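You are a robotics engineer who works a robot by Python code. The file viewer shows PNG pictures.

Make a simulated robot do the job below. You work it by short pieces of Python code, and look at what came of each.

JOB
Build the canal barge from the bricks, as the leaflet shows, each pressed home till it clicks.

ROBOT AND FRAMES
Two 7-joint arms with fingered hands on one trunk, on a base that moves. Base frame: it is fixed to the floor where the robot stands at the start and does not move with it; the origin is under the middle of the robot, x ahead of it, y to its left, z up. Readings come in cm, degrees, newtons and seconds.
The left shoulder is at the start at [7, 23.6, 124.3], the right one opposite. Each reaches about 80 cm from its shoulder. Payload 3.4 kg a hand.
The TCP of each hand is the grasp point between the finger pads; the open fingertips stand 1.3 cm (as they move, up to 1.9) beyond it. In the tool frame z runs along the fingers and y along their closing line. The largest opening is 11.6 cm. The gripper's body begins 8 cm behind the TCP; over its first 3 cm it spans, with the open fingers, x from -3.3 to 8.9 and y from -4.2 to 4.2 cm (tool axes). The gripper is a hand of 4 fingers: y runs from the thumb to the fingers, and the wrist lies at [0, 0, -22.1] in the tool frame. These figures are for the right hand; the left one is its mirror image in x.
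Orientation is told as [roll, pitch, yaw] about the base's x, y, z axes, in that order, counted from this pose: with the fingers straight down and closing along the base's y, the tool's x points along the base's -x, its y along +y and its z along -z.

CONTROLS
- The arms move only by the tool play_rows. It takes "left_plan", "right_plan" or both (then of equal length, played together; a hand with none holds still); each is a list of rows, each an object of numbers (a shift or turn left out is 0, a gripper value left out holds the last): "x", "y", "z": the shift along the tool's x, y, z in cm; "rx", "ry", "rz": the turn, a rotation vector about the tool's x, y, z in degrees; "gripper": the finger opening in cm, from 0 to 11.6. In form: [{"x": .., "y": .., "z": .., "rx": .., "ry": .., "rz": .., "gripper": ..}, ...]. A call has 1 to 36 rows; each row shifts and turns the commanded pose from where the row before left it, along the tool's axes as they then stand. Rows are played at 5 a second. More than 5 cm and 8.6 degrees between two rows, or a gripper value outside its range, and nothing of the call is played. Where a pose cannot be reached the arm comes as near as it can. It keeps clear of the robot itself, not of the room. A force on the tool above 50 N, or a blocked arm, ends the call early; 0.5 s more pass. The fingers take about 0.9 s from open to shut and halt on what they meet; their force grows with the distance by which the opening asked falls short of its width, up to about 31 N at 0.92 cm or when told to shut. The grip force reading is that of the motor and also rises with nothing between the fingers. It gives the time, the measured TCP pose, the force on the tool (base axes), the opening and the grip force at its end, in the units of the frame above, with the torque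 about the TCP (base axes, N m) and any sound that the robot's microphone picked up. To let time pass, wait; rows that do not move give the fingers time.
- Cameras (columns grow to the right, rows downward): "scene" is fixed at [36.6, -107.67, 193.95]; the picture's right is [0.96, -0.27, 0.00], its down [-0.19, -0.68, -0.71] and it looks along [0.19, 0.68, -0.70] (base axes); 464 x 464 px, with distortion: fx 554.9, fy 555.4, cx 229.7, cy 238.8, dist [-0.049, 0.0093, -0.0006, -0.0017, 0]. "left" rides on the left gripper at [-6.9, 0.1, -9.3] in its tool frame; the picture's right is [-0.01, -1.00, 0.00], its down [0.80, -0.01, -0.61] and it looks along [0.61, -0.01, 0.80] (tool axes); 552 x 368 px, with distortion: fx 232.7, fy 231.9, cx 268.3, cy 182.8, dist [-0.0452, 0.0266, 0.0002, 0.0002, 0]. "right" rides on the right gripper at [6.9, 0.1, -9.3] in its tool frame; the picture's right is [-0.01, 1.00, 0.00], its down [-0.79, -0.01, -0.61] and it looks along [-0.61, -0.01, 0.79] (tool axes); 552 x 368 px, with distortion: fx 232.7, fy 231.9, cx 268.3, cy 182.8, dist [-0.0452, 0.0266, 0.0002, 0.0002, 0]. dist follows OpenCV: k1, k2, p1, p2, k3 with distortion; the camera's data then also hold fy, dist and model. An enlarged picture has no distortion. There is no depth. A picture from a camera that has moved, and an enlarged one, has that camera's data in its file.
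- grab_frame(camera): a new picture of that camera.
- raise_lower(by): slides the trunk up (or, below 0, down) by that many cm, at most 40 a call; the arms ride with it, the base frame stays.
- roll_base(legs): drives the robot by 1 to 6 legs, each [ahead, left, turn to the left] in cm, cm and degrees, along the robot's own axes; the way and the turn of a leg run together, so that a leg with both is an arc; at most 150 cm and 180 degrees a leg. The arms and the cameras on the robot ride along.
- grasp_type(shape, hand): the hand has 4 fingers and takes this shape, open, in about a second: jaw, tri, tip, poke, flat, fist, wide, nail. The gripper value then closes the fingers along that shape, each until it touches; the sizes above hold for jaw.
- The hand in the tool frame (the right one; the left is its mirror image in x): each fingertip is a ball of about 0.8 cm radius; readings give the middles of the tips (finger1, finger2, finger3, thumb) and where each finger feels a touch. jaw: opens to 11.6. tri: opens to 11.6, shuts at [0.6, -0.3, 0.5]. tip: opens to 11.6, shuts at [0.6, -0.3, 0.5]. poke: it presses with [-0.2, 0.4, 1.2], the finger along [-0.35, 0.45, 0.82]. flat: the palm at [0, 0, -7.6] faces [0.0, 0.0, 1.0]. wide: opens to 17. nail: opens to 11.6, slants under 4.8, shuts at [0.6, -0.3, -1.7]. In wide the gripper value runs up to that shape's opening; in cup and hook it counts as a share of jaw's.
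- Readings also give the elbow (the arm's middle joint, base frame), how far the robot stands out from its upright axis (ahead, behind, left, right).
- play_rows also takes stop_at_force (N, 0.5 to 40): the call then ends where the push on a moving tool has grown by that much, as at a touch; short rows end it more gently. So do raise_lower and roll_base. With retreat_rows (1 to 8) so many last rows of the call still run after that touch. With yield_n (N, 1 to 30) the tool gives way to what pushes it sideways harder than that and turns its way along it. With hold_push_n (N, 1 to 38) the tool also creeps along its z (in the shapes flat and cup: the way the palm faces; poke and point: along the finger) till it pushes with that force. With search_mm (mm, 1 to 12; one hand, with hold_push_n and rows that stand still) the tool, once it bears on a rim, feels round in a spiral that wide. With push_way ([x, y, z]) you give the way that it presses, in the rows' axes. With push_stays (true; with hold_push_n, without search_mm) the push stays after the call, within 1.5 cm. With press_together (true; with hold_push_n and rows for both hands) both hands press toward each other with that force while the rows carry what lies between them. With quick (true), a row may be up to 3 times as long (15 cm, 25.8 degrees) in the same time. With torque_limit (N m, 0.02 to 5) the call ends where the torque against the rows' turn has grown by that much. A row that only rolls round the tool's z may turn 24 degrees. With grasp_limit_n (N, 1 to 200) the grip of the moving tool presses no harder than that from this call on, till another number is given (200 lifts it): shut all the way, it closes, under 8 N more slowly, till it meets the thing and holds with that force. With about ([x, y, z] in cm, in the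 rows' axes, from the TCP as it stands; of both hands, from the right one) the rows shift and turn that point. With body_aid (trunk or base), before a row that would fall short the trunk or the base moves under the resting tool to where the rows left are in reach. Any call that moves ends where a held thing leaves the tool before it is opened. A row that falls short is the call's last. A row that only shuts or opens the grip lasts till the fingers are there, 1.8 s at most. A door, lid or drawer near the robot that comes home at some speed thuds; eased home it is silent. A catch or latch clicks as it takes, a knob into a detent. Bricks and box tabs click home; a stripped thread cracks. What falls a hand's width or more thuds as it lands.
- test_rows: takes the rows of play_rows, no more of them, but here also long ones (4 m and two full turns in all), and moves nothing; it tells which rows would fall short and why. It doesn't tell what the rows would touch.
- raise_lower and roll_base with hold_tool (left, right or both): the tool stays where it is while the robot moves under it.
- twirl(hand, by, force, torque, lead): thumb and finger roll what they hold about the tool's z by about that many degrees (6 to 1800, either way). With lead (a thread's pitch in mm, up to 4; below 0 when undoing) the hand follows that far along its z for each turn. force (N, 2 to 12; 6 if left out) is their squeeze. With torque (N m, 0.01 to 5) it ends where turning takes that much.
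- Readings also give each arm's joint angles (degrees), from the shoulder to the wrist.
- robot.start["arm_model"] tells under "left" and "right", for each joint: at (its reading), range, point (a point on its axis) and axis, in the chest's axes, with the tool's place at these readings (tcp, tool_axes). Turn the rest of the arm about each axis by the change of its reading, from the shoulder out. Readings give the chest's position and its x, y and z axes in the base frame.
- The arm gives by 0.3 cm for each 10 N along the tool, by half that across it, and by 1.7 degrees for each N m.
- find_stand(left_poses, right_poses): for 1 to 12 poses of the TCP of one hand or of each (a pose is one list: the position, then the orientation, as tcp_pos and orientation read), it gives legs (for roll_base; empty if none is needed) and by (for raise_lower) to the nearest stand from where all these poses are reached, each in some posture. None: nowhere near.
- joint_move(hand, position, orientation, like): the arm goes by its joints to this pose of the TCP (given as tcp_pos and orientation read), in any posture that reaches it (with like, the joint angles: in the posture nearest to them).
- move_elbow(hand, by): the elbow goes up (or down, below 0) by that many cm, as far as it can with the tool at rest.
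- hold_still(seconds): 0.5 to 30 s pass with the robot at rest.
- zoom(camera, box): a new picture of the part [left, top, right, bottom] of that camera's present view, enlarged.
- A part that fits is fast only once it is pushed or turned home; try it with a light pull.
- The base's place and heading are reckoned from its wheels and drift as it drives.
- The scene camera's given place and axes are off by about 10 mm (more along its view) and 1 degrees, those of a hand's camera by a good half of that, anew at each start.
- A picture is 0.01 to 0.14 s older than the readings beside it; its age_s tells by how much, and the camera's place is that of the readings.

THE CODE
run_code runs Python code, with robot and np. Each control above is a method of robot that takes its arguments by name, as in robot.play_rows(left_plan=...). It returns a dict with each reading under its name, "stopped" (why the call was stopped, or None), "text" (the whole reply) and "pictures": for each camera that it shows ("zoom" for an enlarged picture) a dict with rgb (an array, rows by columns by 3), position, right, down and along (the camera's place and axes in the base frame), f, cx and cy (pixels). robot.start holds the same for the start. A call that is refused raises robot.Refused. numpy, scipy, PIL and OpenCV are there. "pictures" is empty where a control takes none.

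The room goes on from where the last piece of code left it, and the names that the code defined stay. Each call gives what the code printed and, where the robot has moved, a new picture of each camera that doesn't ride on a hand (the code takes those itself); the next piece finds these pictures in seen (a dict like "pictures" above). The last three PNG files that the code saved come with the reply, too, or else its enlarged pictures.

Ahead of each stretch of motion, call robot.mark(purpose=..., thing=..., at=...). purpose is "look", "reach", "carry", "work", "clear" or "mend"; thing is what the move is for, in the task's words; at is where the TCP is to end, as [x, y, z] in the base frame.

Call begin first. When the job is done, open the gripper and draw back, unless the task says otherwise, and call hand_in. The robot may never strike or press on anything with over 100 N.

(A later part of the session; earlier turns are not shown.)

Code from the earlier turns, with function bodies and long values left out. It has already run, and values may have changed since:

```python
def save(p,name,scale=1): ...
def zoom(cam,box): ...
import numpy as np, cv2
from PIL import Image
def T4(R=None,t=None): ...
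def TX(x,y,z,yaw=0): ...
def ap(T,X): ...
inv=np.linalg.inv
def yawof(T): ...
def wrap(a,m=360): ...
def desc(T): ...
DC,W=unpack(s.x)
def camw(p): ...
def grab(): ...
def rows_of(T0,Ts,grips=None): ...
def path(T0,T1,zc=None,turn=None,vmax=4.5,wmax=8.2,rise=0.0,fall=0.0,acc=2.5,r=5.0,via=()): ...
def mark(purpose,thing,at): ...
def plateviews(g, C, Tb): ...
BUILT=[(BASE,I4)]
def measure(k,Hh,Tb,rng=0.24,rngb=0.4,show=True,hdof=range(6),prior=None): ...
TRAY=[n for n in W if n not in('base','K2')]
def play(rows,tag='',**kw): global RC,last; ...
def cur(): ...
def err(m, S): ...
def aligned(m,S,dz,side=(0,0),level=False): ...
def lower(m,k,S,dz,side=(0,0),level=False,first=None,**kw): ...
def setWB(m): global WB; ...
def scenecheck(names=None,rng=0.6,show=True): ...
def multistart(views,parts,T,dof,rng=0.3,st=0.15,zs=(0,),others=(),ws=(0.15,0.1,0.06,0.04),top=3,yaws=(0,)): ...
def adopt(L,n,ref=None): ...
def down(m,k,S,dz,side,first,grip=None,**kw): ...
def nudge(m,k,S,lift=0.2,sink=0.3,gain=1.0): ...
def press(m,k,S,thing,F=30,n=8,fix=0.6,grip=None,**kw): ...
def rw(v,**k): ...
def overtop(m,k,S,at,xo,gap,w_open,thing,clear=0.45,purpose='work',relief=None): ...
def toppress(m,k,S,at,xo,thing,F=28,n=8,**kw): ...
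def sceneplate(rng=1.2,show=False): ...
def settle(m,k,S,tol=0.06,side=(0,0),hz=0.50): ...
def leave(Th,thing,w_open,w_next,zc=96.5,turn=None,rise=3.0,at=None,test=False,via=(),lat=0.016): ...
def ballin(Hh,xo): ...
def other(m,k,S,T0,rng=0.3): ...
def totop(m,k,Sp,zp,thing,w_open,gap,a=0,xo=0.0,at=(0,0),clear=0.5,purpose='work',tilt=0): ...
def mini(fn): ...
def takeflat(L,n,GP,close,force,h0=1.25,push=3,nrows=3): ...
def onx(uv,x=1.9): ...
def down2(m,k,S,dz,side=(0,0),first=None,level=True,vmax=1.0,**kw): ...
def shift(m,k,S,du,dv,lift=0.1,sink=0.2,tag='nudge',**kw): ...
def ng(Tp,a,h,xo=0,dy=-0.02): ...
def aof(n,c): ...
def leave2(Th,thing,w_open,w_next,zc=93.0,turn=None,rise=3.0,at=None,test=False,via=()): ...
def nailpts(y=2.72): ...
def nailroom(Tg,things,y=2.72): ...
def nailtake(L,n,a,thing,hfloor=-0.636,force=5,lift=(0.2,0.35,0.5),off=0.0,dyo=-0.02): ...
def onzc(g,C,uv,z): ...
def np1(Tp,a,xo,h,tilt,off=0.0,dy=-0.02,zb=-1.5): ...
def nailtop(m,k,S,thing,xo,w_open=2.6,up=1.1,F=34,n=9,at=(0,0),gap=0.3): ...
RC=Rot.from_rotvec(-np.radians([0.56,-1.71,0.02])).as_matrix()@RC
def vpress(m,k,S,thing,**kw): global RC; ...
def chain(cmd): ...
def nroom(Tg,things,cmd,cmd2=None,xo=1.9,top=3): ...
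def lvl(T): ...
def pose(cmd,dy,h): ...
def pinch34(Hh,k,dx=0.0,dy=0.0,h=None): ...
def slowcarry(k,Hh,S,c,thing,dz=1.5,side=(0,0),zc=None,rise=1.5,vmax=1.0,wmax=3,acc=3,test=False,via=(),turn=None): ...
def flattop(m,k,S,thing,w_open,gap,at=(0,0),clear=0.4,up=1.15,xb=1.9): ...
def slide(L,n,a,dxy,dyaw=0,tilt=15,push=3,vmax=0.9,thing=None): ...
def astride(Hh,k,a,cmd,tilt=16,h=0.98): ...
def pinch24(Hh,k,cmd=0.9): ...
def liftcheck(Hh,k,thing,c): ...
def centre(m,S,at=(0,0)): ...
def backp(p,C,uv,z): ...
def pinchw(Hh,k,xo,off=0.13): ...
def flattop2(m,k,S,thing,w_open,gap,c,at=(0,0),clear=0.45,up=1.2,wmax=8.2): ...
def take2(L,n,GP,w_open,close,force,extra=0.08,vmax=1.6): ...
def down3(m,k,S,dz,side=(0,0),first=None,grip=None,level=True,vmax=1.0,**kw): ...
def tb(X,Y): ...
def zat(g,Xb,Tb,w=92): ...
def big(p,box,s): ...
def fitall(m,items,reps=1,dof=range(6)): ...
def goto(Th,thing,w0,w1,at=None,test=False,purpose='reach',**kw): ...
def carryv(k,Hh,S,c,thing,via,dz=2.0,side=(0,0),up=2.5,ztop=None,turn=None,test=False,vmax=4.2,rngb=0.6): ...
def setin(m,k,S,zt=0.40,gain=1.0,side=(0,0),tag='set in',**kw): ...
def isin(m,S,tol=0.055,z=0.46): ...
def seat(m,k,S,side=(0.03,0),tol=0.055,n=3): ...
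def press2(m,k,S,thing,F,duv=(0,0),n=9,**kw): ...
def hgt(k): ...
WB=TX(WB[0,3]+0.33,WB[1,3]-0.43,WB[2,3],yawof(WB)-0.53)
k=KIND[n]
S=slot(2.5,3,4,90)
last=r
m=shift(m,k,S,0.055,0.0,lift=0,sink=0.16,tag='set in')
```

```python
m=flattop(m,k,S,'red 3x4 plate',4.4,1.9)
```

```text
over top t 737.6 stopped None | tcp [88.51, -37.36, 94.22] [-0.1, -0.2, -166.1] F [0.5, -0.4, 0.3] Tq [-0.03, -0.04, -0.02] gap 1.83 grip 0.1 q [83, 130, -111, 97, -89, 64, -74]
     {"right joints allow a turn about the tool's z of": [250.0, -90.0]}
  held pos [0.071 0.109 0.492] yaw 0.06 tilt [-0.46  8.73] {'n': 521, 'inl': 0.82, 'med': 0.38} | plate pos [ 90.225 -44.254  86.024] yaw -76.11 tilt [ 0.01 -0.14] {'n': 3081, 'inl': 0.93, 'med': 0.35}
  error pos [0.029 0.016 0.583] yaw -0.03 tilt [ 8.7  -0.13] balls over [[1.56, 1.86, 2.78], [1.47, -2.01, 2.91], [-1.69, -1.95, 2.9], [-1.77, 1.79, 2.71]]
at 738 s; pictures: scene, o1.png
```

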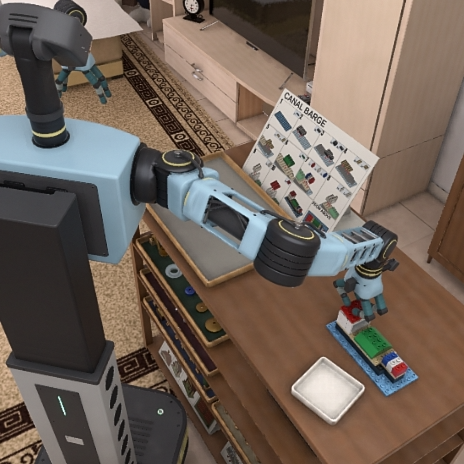

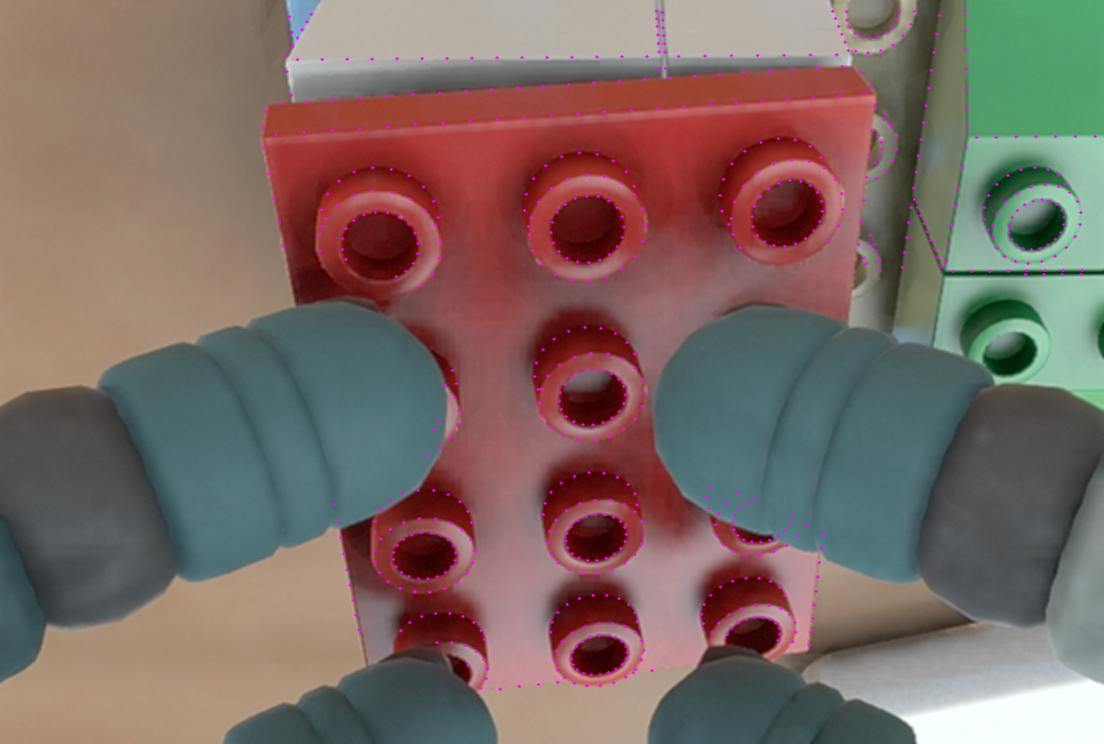

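```python
d=RC.T@m['Tb'][:3,:3]@np.array([0.06,0.05,0]); w=RC.T@np.array([0,0,-1.])
mark('work','red 3x4 plate',m['Tv'][:3,3]-[0,0,0.9]); p0=np.array(last['right_tcp_pos'])
r=play([rw(d+w*0.12),rw(w*0.12),rw(w*0.12),rw(w*0.1),{'z':0}],'level',stop_at_force=10)
H0=inv(T4(None,np.array(r['right_tcp_pos'])-p0)@m['Tv'])@m['Tb']@TX(0,0,0.42)@S
if abs(wrap(yawof(H0)-yawof(m['Hh'])))>90: H0=H0@TX(0,0,0,180)
m2=measure(k,H0,m['Tb'],rng=0.4); print('  error',desc(err(m2,S)),'balls over',ap(inv(m2['Tb']@T4(None,S[:3,3]))@m2['Tv'],last['right_fingertips']).round(2).tolist())
```

```text
level t 738.7 stopped None | tcp [88.56, -37.3, 93.74] [-0.2, -0.2, -166.1] F [0.1, 0.3, 0.7] Tq [0.04, 0.02, 0.02] gap 1.87 grip 0.0 q [84, 130, -112, 97, -89, 63, -75]
     {'right_touch': [None, None, None, [2.24, -1.49, -0.83]], "right joints allow a turn about the tool's z of": [250.0, -90.0]}
  held pos [-0.018  0.071  0.28 ] yaw 0.04 tilt [-0.38  3.28] {'n': 488, 'inl': 0.87, 'med': 0.34} | plate pos [ 90.32  -44.376  86.063] yaw -75.96 tilt [ 0.07 -0.11] {'n': 2967, 'inl': 0.93, 'med': 0.34}
  error pos [0.014 0.015 0.428] yaw -0.02 tilt [ 3.31 -0.11] balls over [[1.7, 1.86, 2.38], [1.67, -1.83, 2.47], [-1.75, -1.83, 2.53], [-1.84, 1.96, 2.32]]
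at 739 s; pictures: scene, o1.png
```

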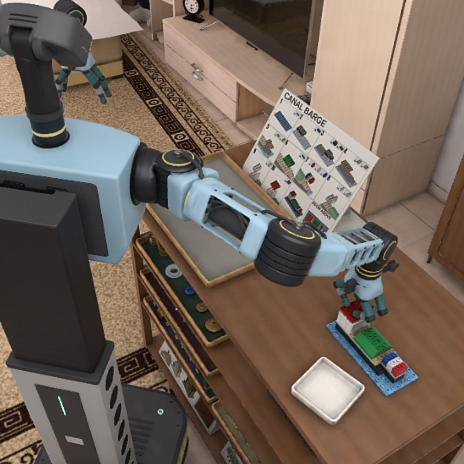

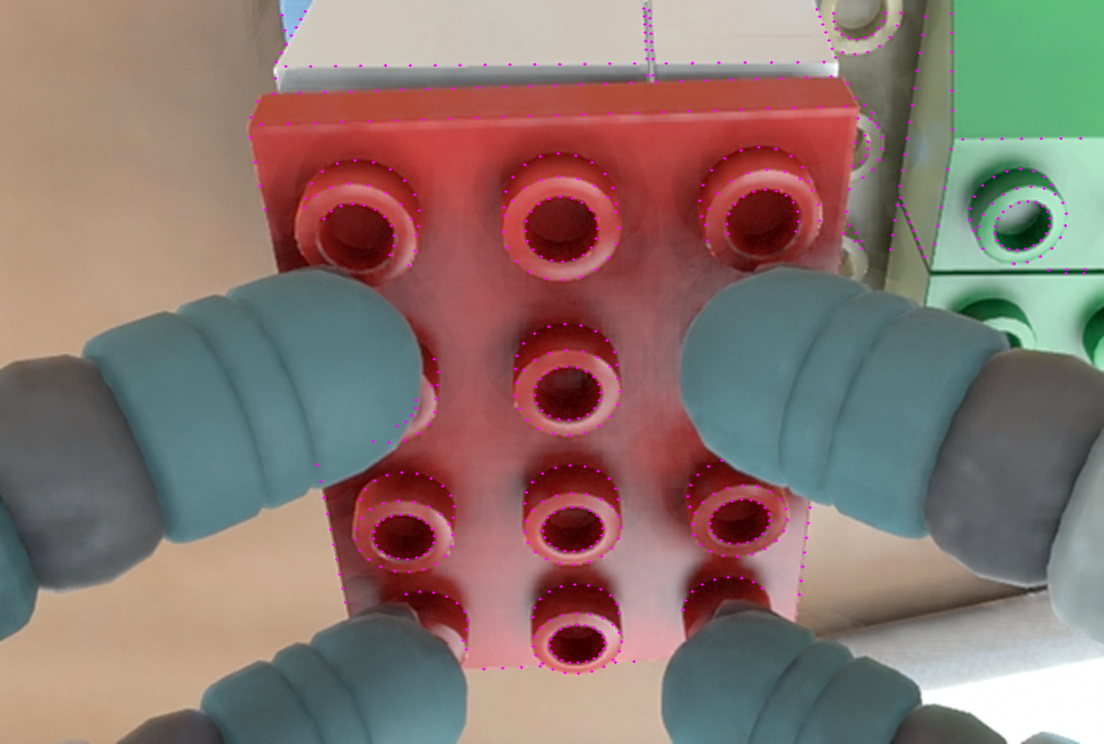

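```python
m=m2
d=centre(m,S); print(d)
m=vpress(m,k,S,'red 3x4 plate',duv=(0.5*d[0],0.5*d[1]),F=38,n=11); print(m['click'])
```

```text
(np.float64(0.03692254211617811), np.float64(-0.01737711757339569))
top press t 741.7 stopped None | tcp [88.5, -37.14, 93.16] [-0.1, 0.2, -166.1] F [-0.5, -1.0, 40.2] Tq [0.1, -0.09, 0.14] gap 1.76 grip 0.0 q [84, 128, -114, 94, -89, 61, -75]
     {'right_mean force': [0.61, -1.08, 32.8], 'right_touch': [[2.26, 1.4, -0.87], [-2.16, 1.41, -0.89], [-2.12, -1.39, -0.94], [2.31, -1.33, -0.89]], "right joints allow a turn about the tool's z of": [250.0, -90.0], 'heard': 'click'}
  held pos [-0.044  0.119  0.101] yaw -0.10 tilt [ 0.37 -0.06] {'n': 473, 'inl': 0.87, 'med': 0.35} | plate pos [ 90.218 -44.266  86.003] yaw -76.08 tilt [ 0.06 -0.18] {'n': 2792, 'inl': 0.93, 'med': 0.33}
  error pos [ 0.005 -0.002  0.016] yaw 0.03 tilt [-0.12  0.15] tips [[1.96, 1.67, -1.83], [-1.94, 1.61, -1.84], [-1.96, -1.58, -1.83], [1.89, -1.72, -1.78]]
True
at 742 s; pictures: scene, o1.png
```

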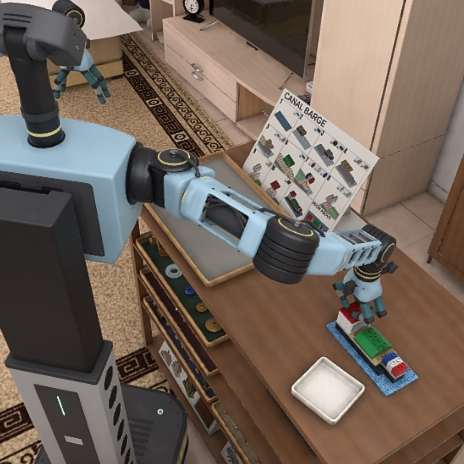

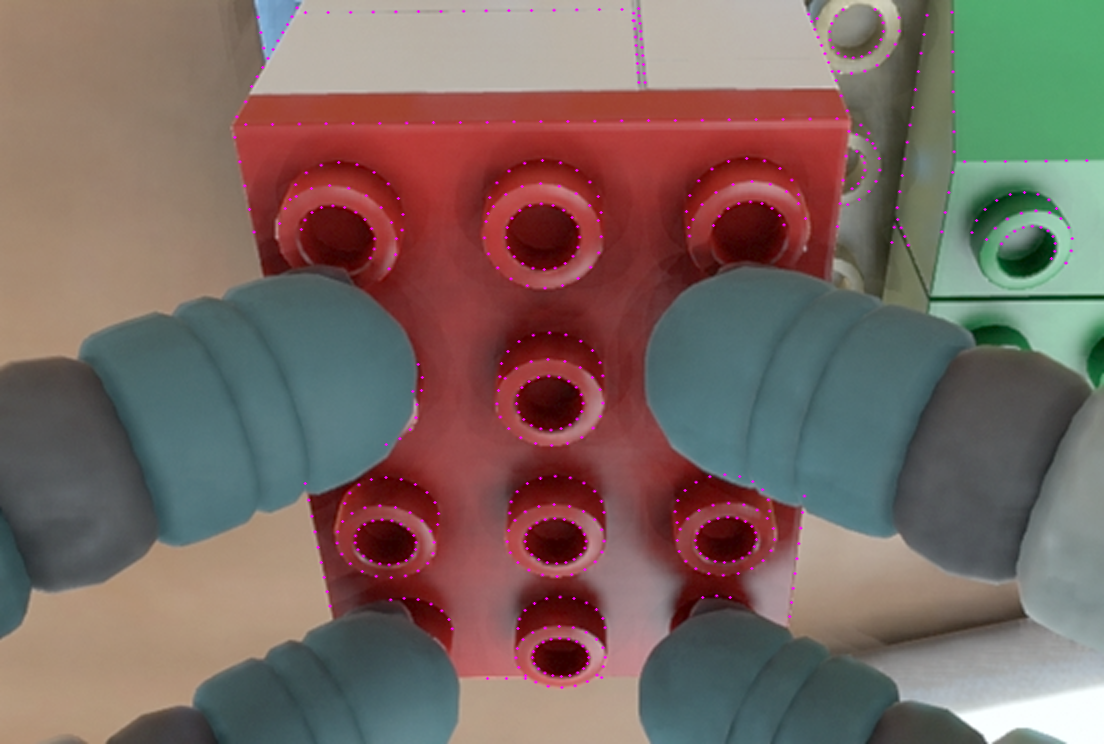

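```python
BUILT.append((k,S)); setWB(m)
F=np.array(last['right_contact_force']); u=RC.T@np.array([0,0,1.]); T0=T4(None,[0,0,0.3])@cur(); T1=T4(None,[0,0,5.0])@T0
Ts=path(T0,T1,vmax=1.4,acc=1.5); gr=[None,None]+[11.6]*(len(Ts)-2)
mark('clear','canal barge',T1[:3,3])
r=play([rw(u*0.027*F[2]),rw(u*(0.011*F[2]+0.3))]+rows_of(T0,Ts,gr)+[{'z':0}]*2,'clear')
g=grab(); C=camw(g); vs=plateviews(g,C,WB)
Tb,info,M=multistart(vs,BUILT,WB,range(6),rng=0.6,st=0.1,zs=(-0.2,0,0.2),top=2,ws=(0.15,0.1,0.06,0.04,0.03)); print(desc(Tb),info['inl'])
save(g,'h.png',2)
p1=zat(g,[-4.0,3.2,3.2],Tb); p2=zat(g,[1.5,3.2,3.2],Tb)
M_=Image.new('RGB',(1104,1104)); M_.paste(big(p1,(0,46,552,322),2),(0,0)); M_.paste(big(p2,(0,46,552,322),2),(0,552)); M_.save('z1.png')
T_,info=sceneplate(rng=0.6,show=True)
```

```text
clear t 743.9 stopped None | tcp [88.55, -37.24, 98.54] [0.2, 0.2, -166.0] F [-0.1, -0.3, -0.4] Tq [0.02, -0.01, 0.0] gap 11.51 grip 0.2 q [79, 133, -102, 101, -87, 69, -74]
     {'right_mean force': [-0.06, 0.02, 0.58], "right joints allow a turn about the tool's z of": [250.0, -90.0]}
pos [ 90.21  -44.333  86.088] yaw -76.14 tilt [-0.07 -0.06] 0.92
  plate in scene [[ 75.24 -66.9   86.02]] -76.06 [ 0.14 -0.24] 0.19 0.95
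at 744 s; pictures: scene, h.png, z1.png, s.png
```

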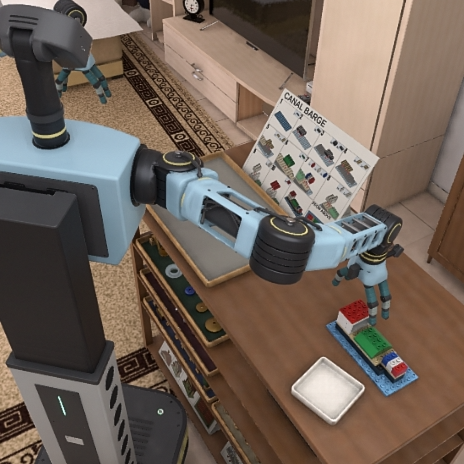

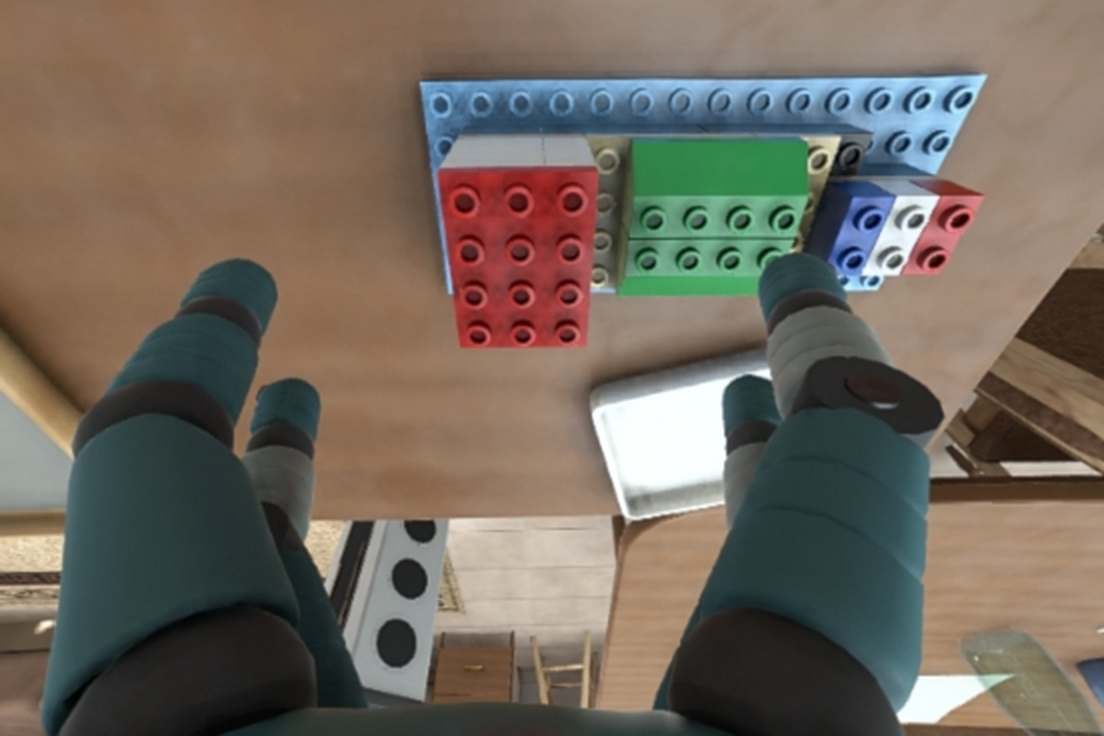

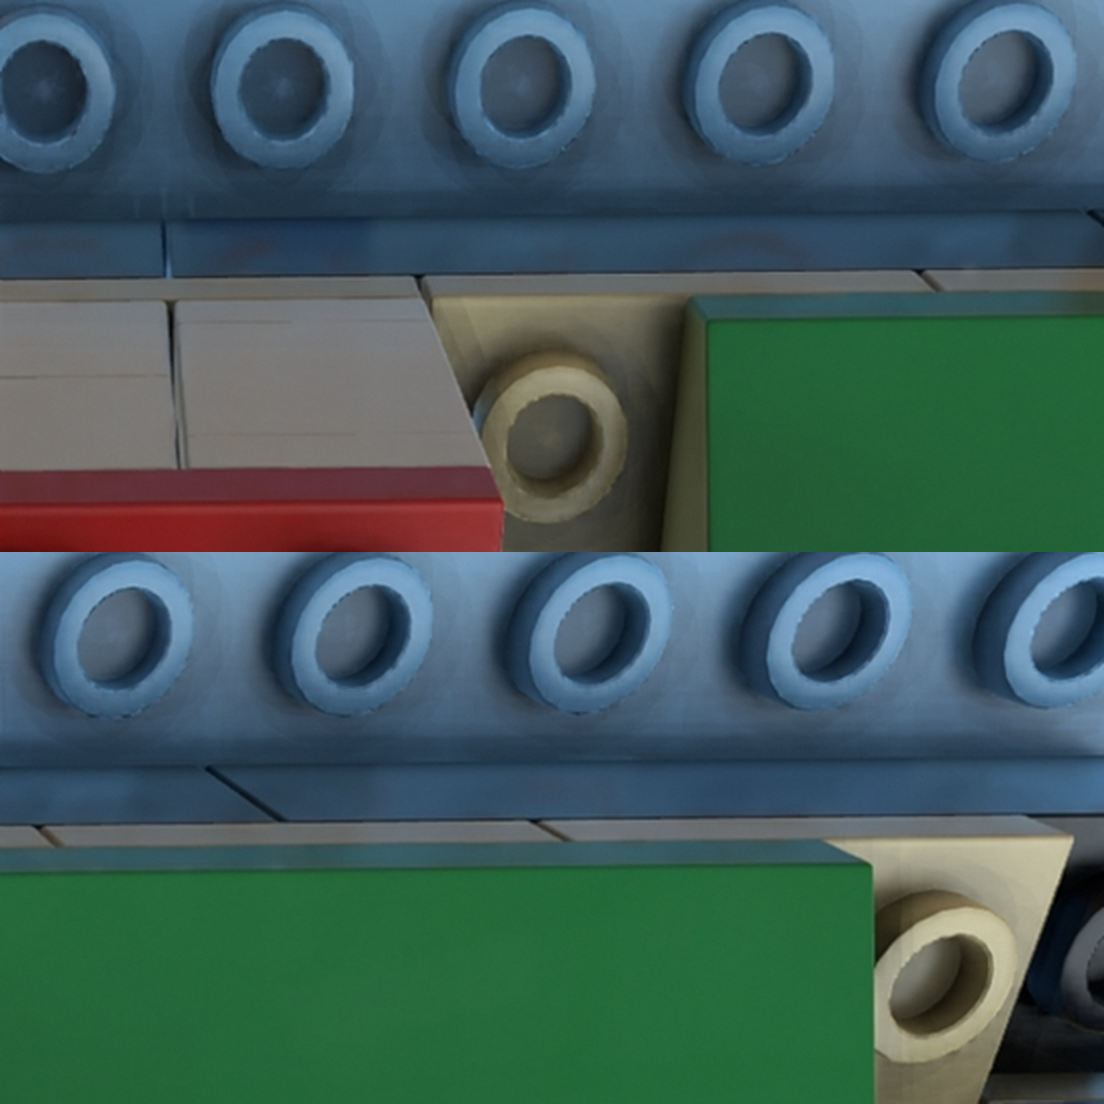

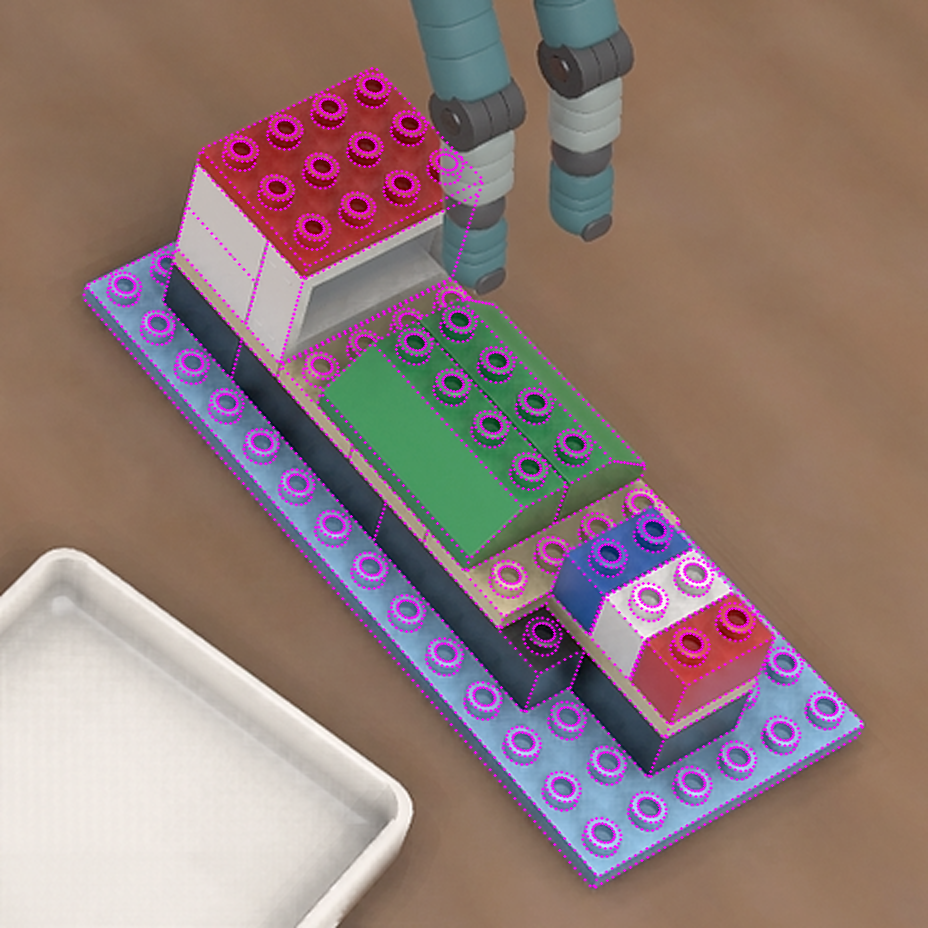

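```python
T0=cur(); T1=T4(None,[0,9,11])@T0
ok=goto(T1,'canal barge',11.6,11.6,purpose='clear',via=[T0[:3,3]+[0,1,7]],vmax=3.0)
gs=robot.grab_frame(camera='scene')['pictures']['scene']; save(gs,'s2.png',2)
p=zoom('scene',[310,285,430,405]); save(p,'z2.png',2)
T_,info=sceneplate(rng=0.6); print('moved from start',(T_[:2,3]-W['base'][:2,3]).round(2),round(yawof(T_)-yawof(W['base']),1),TRAY,len(BUILT)-1)
```

```text
to canal barge t 746.0 stopped None | tcp [88.24, -28.22, 109.69] [0.2, 0.2, -166.0] F [-0.4, 0.1, 0.2] Tq [0.02, -0.01, 0.0] gap 11.51 grip 0.1 q [76, 129, -80, 109, -83, 87, -60]
     {"right joints allow a turn about the tool's z of": [240.0, -110.0]}
  plate in scene [[ 75.24 -66.9   86.02]] -76.06 [ 0.14 -0.24] 0.19 0.97
moved from start [ 1.01 -0.63] -1.6 [] 20
at 746 s; pictures: scene, s2.png, z2.png
```

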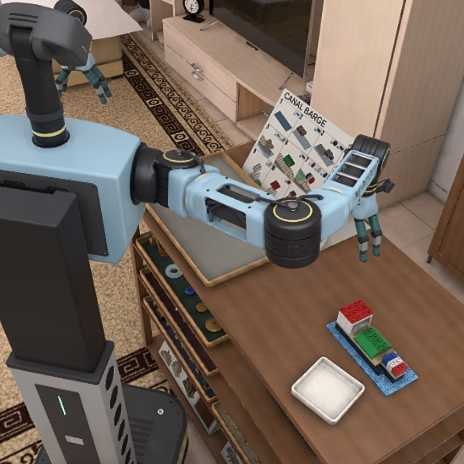

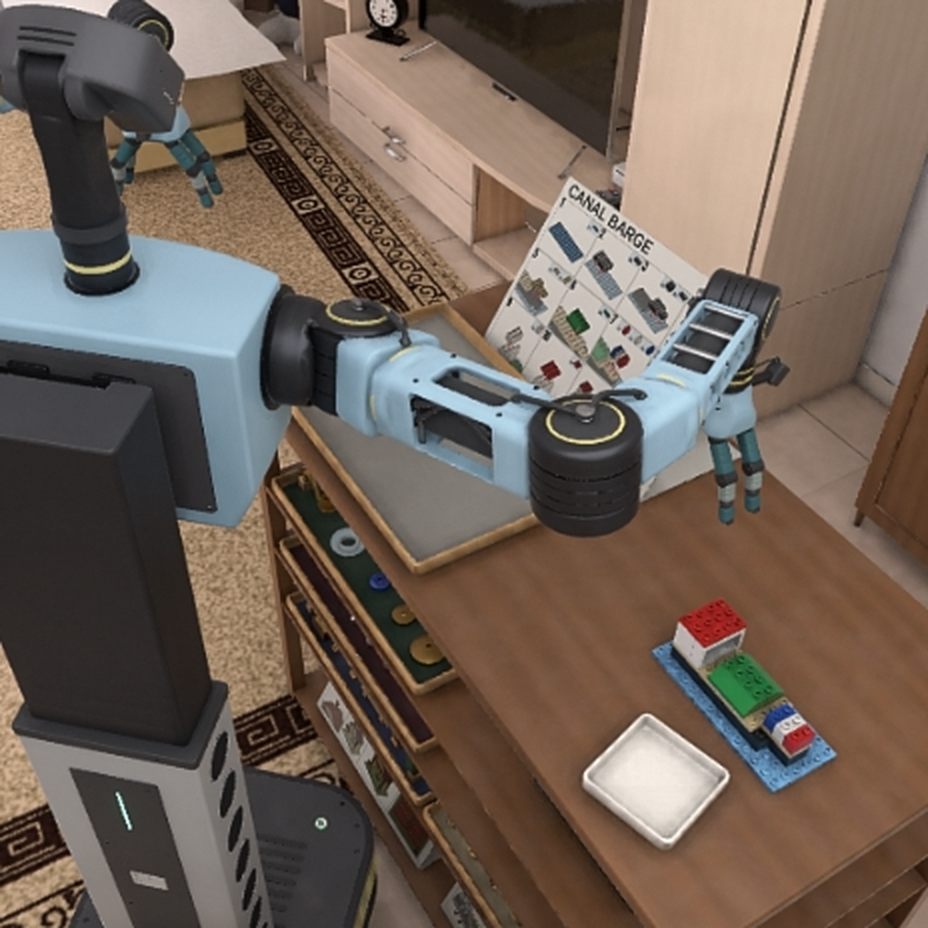

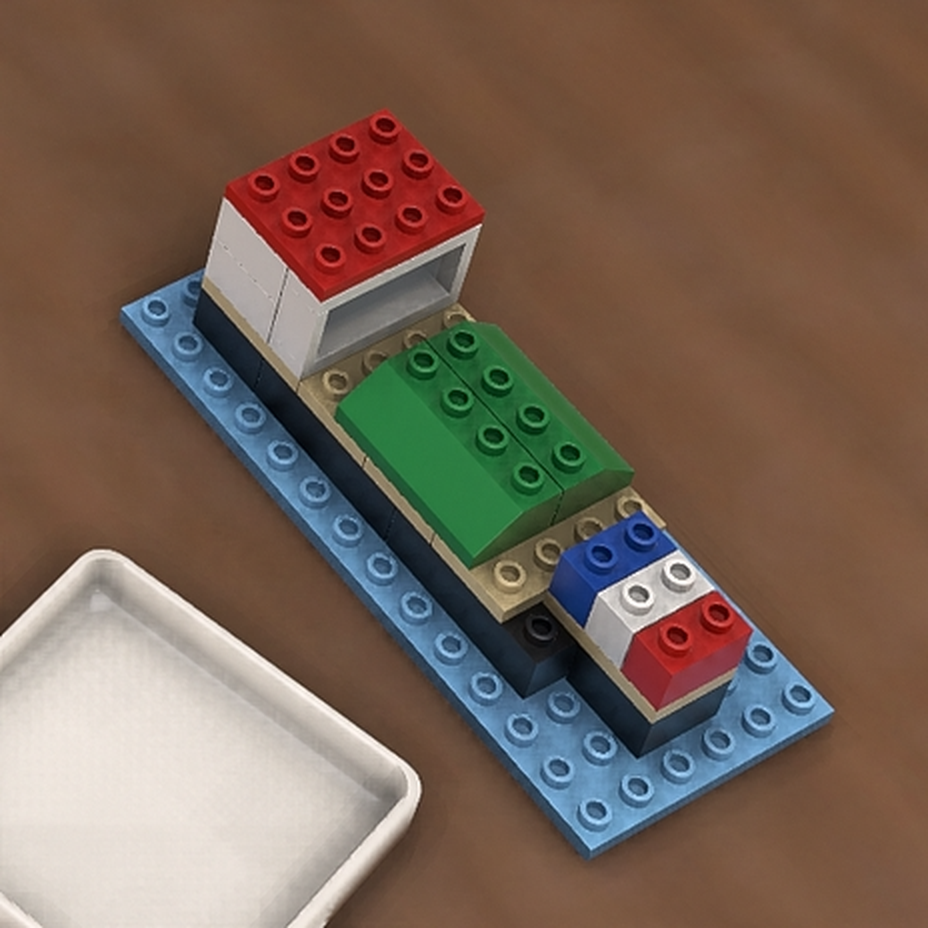

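Request:
hand_in()

```text
Handed in.
```

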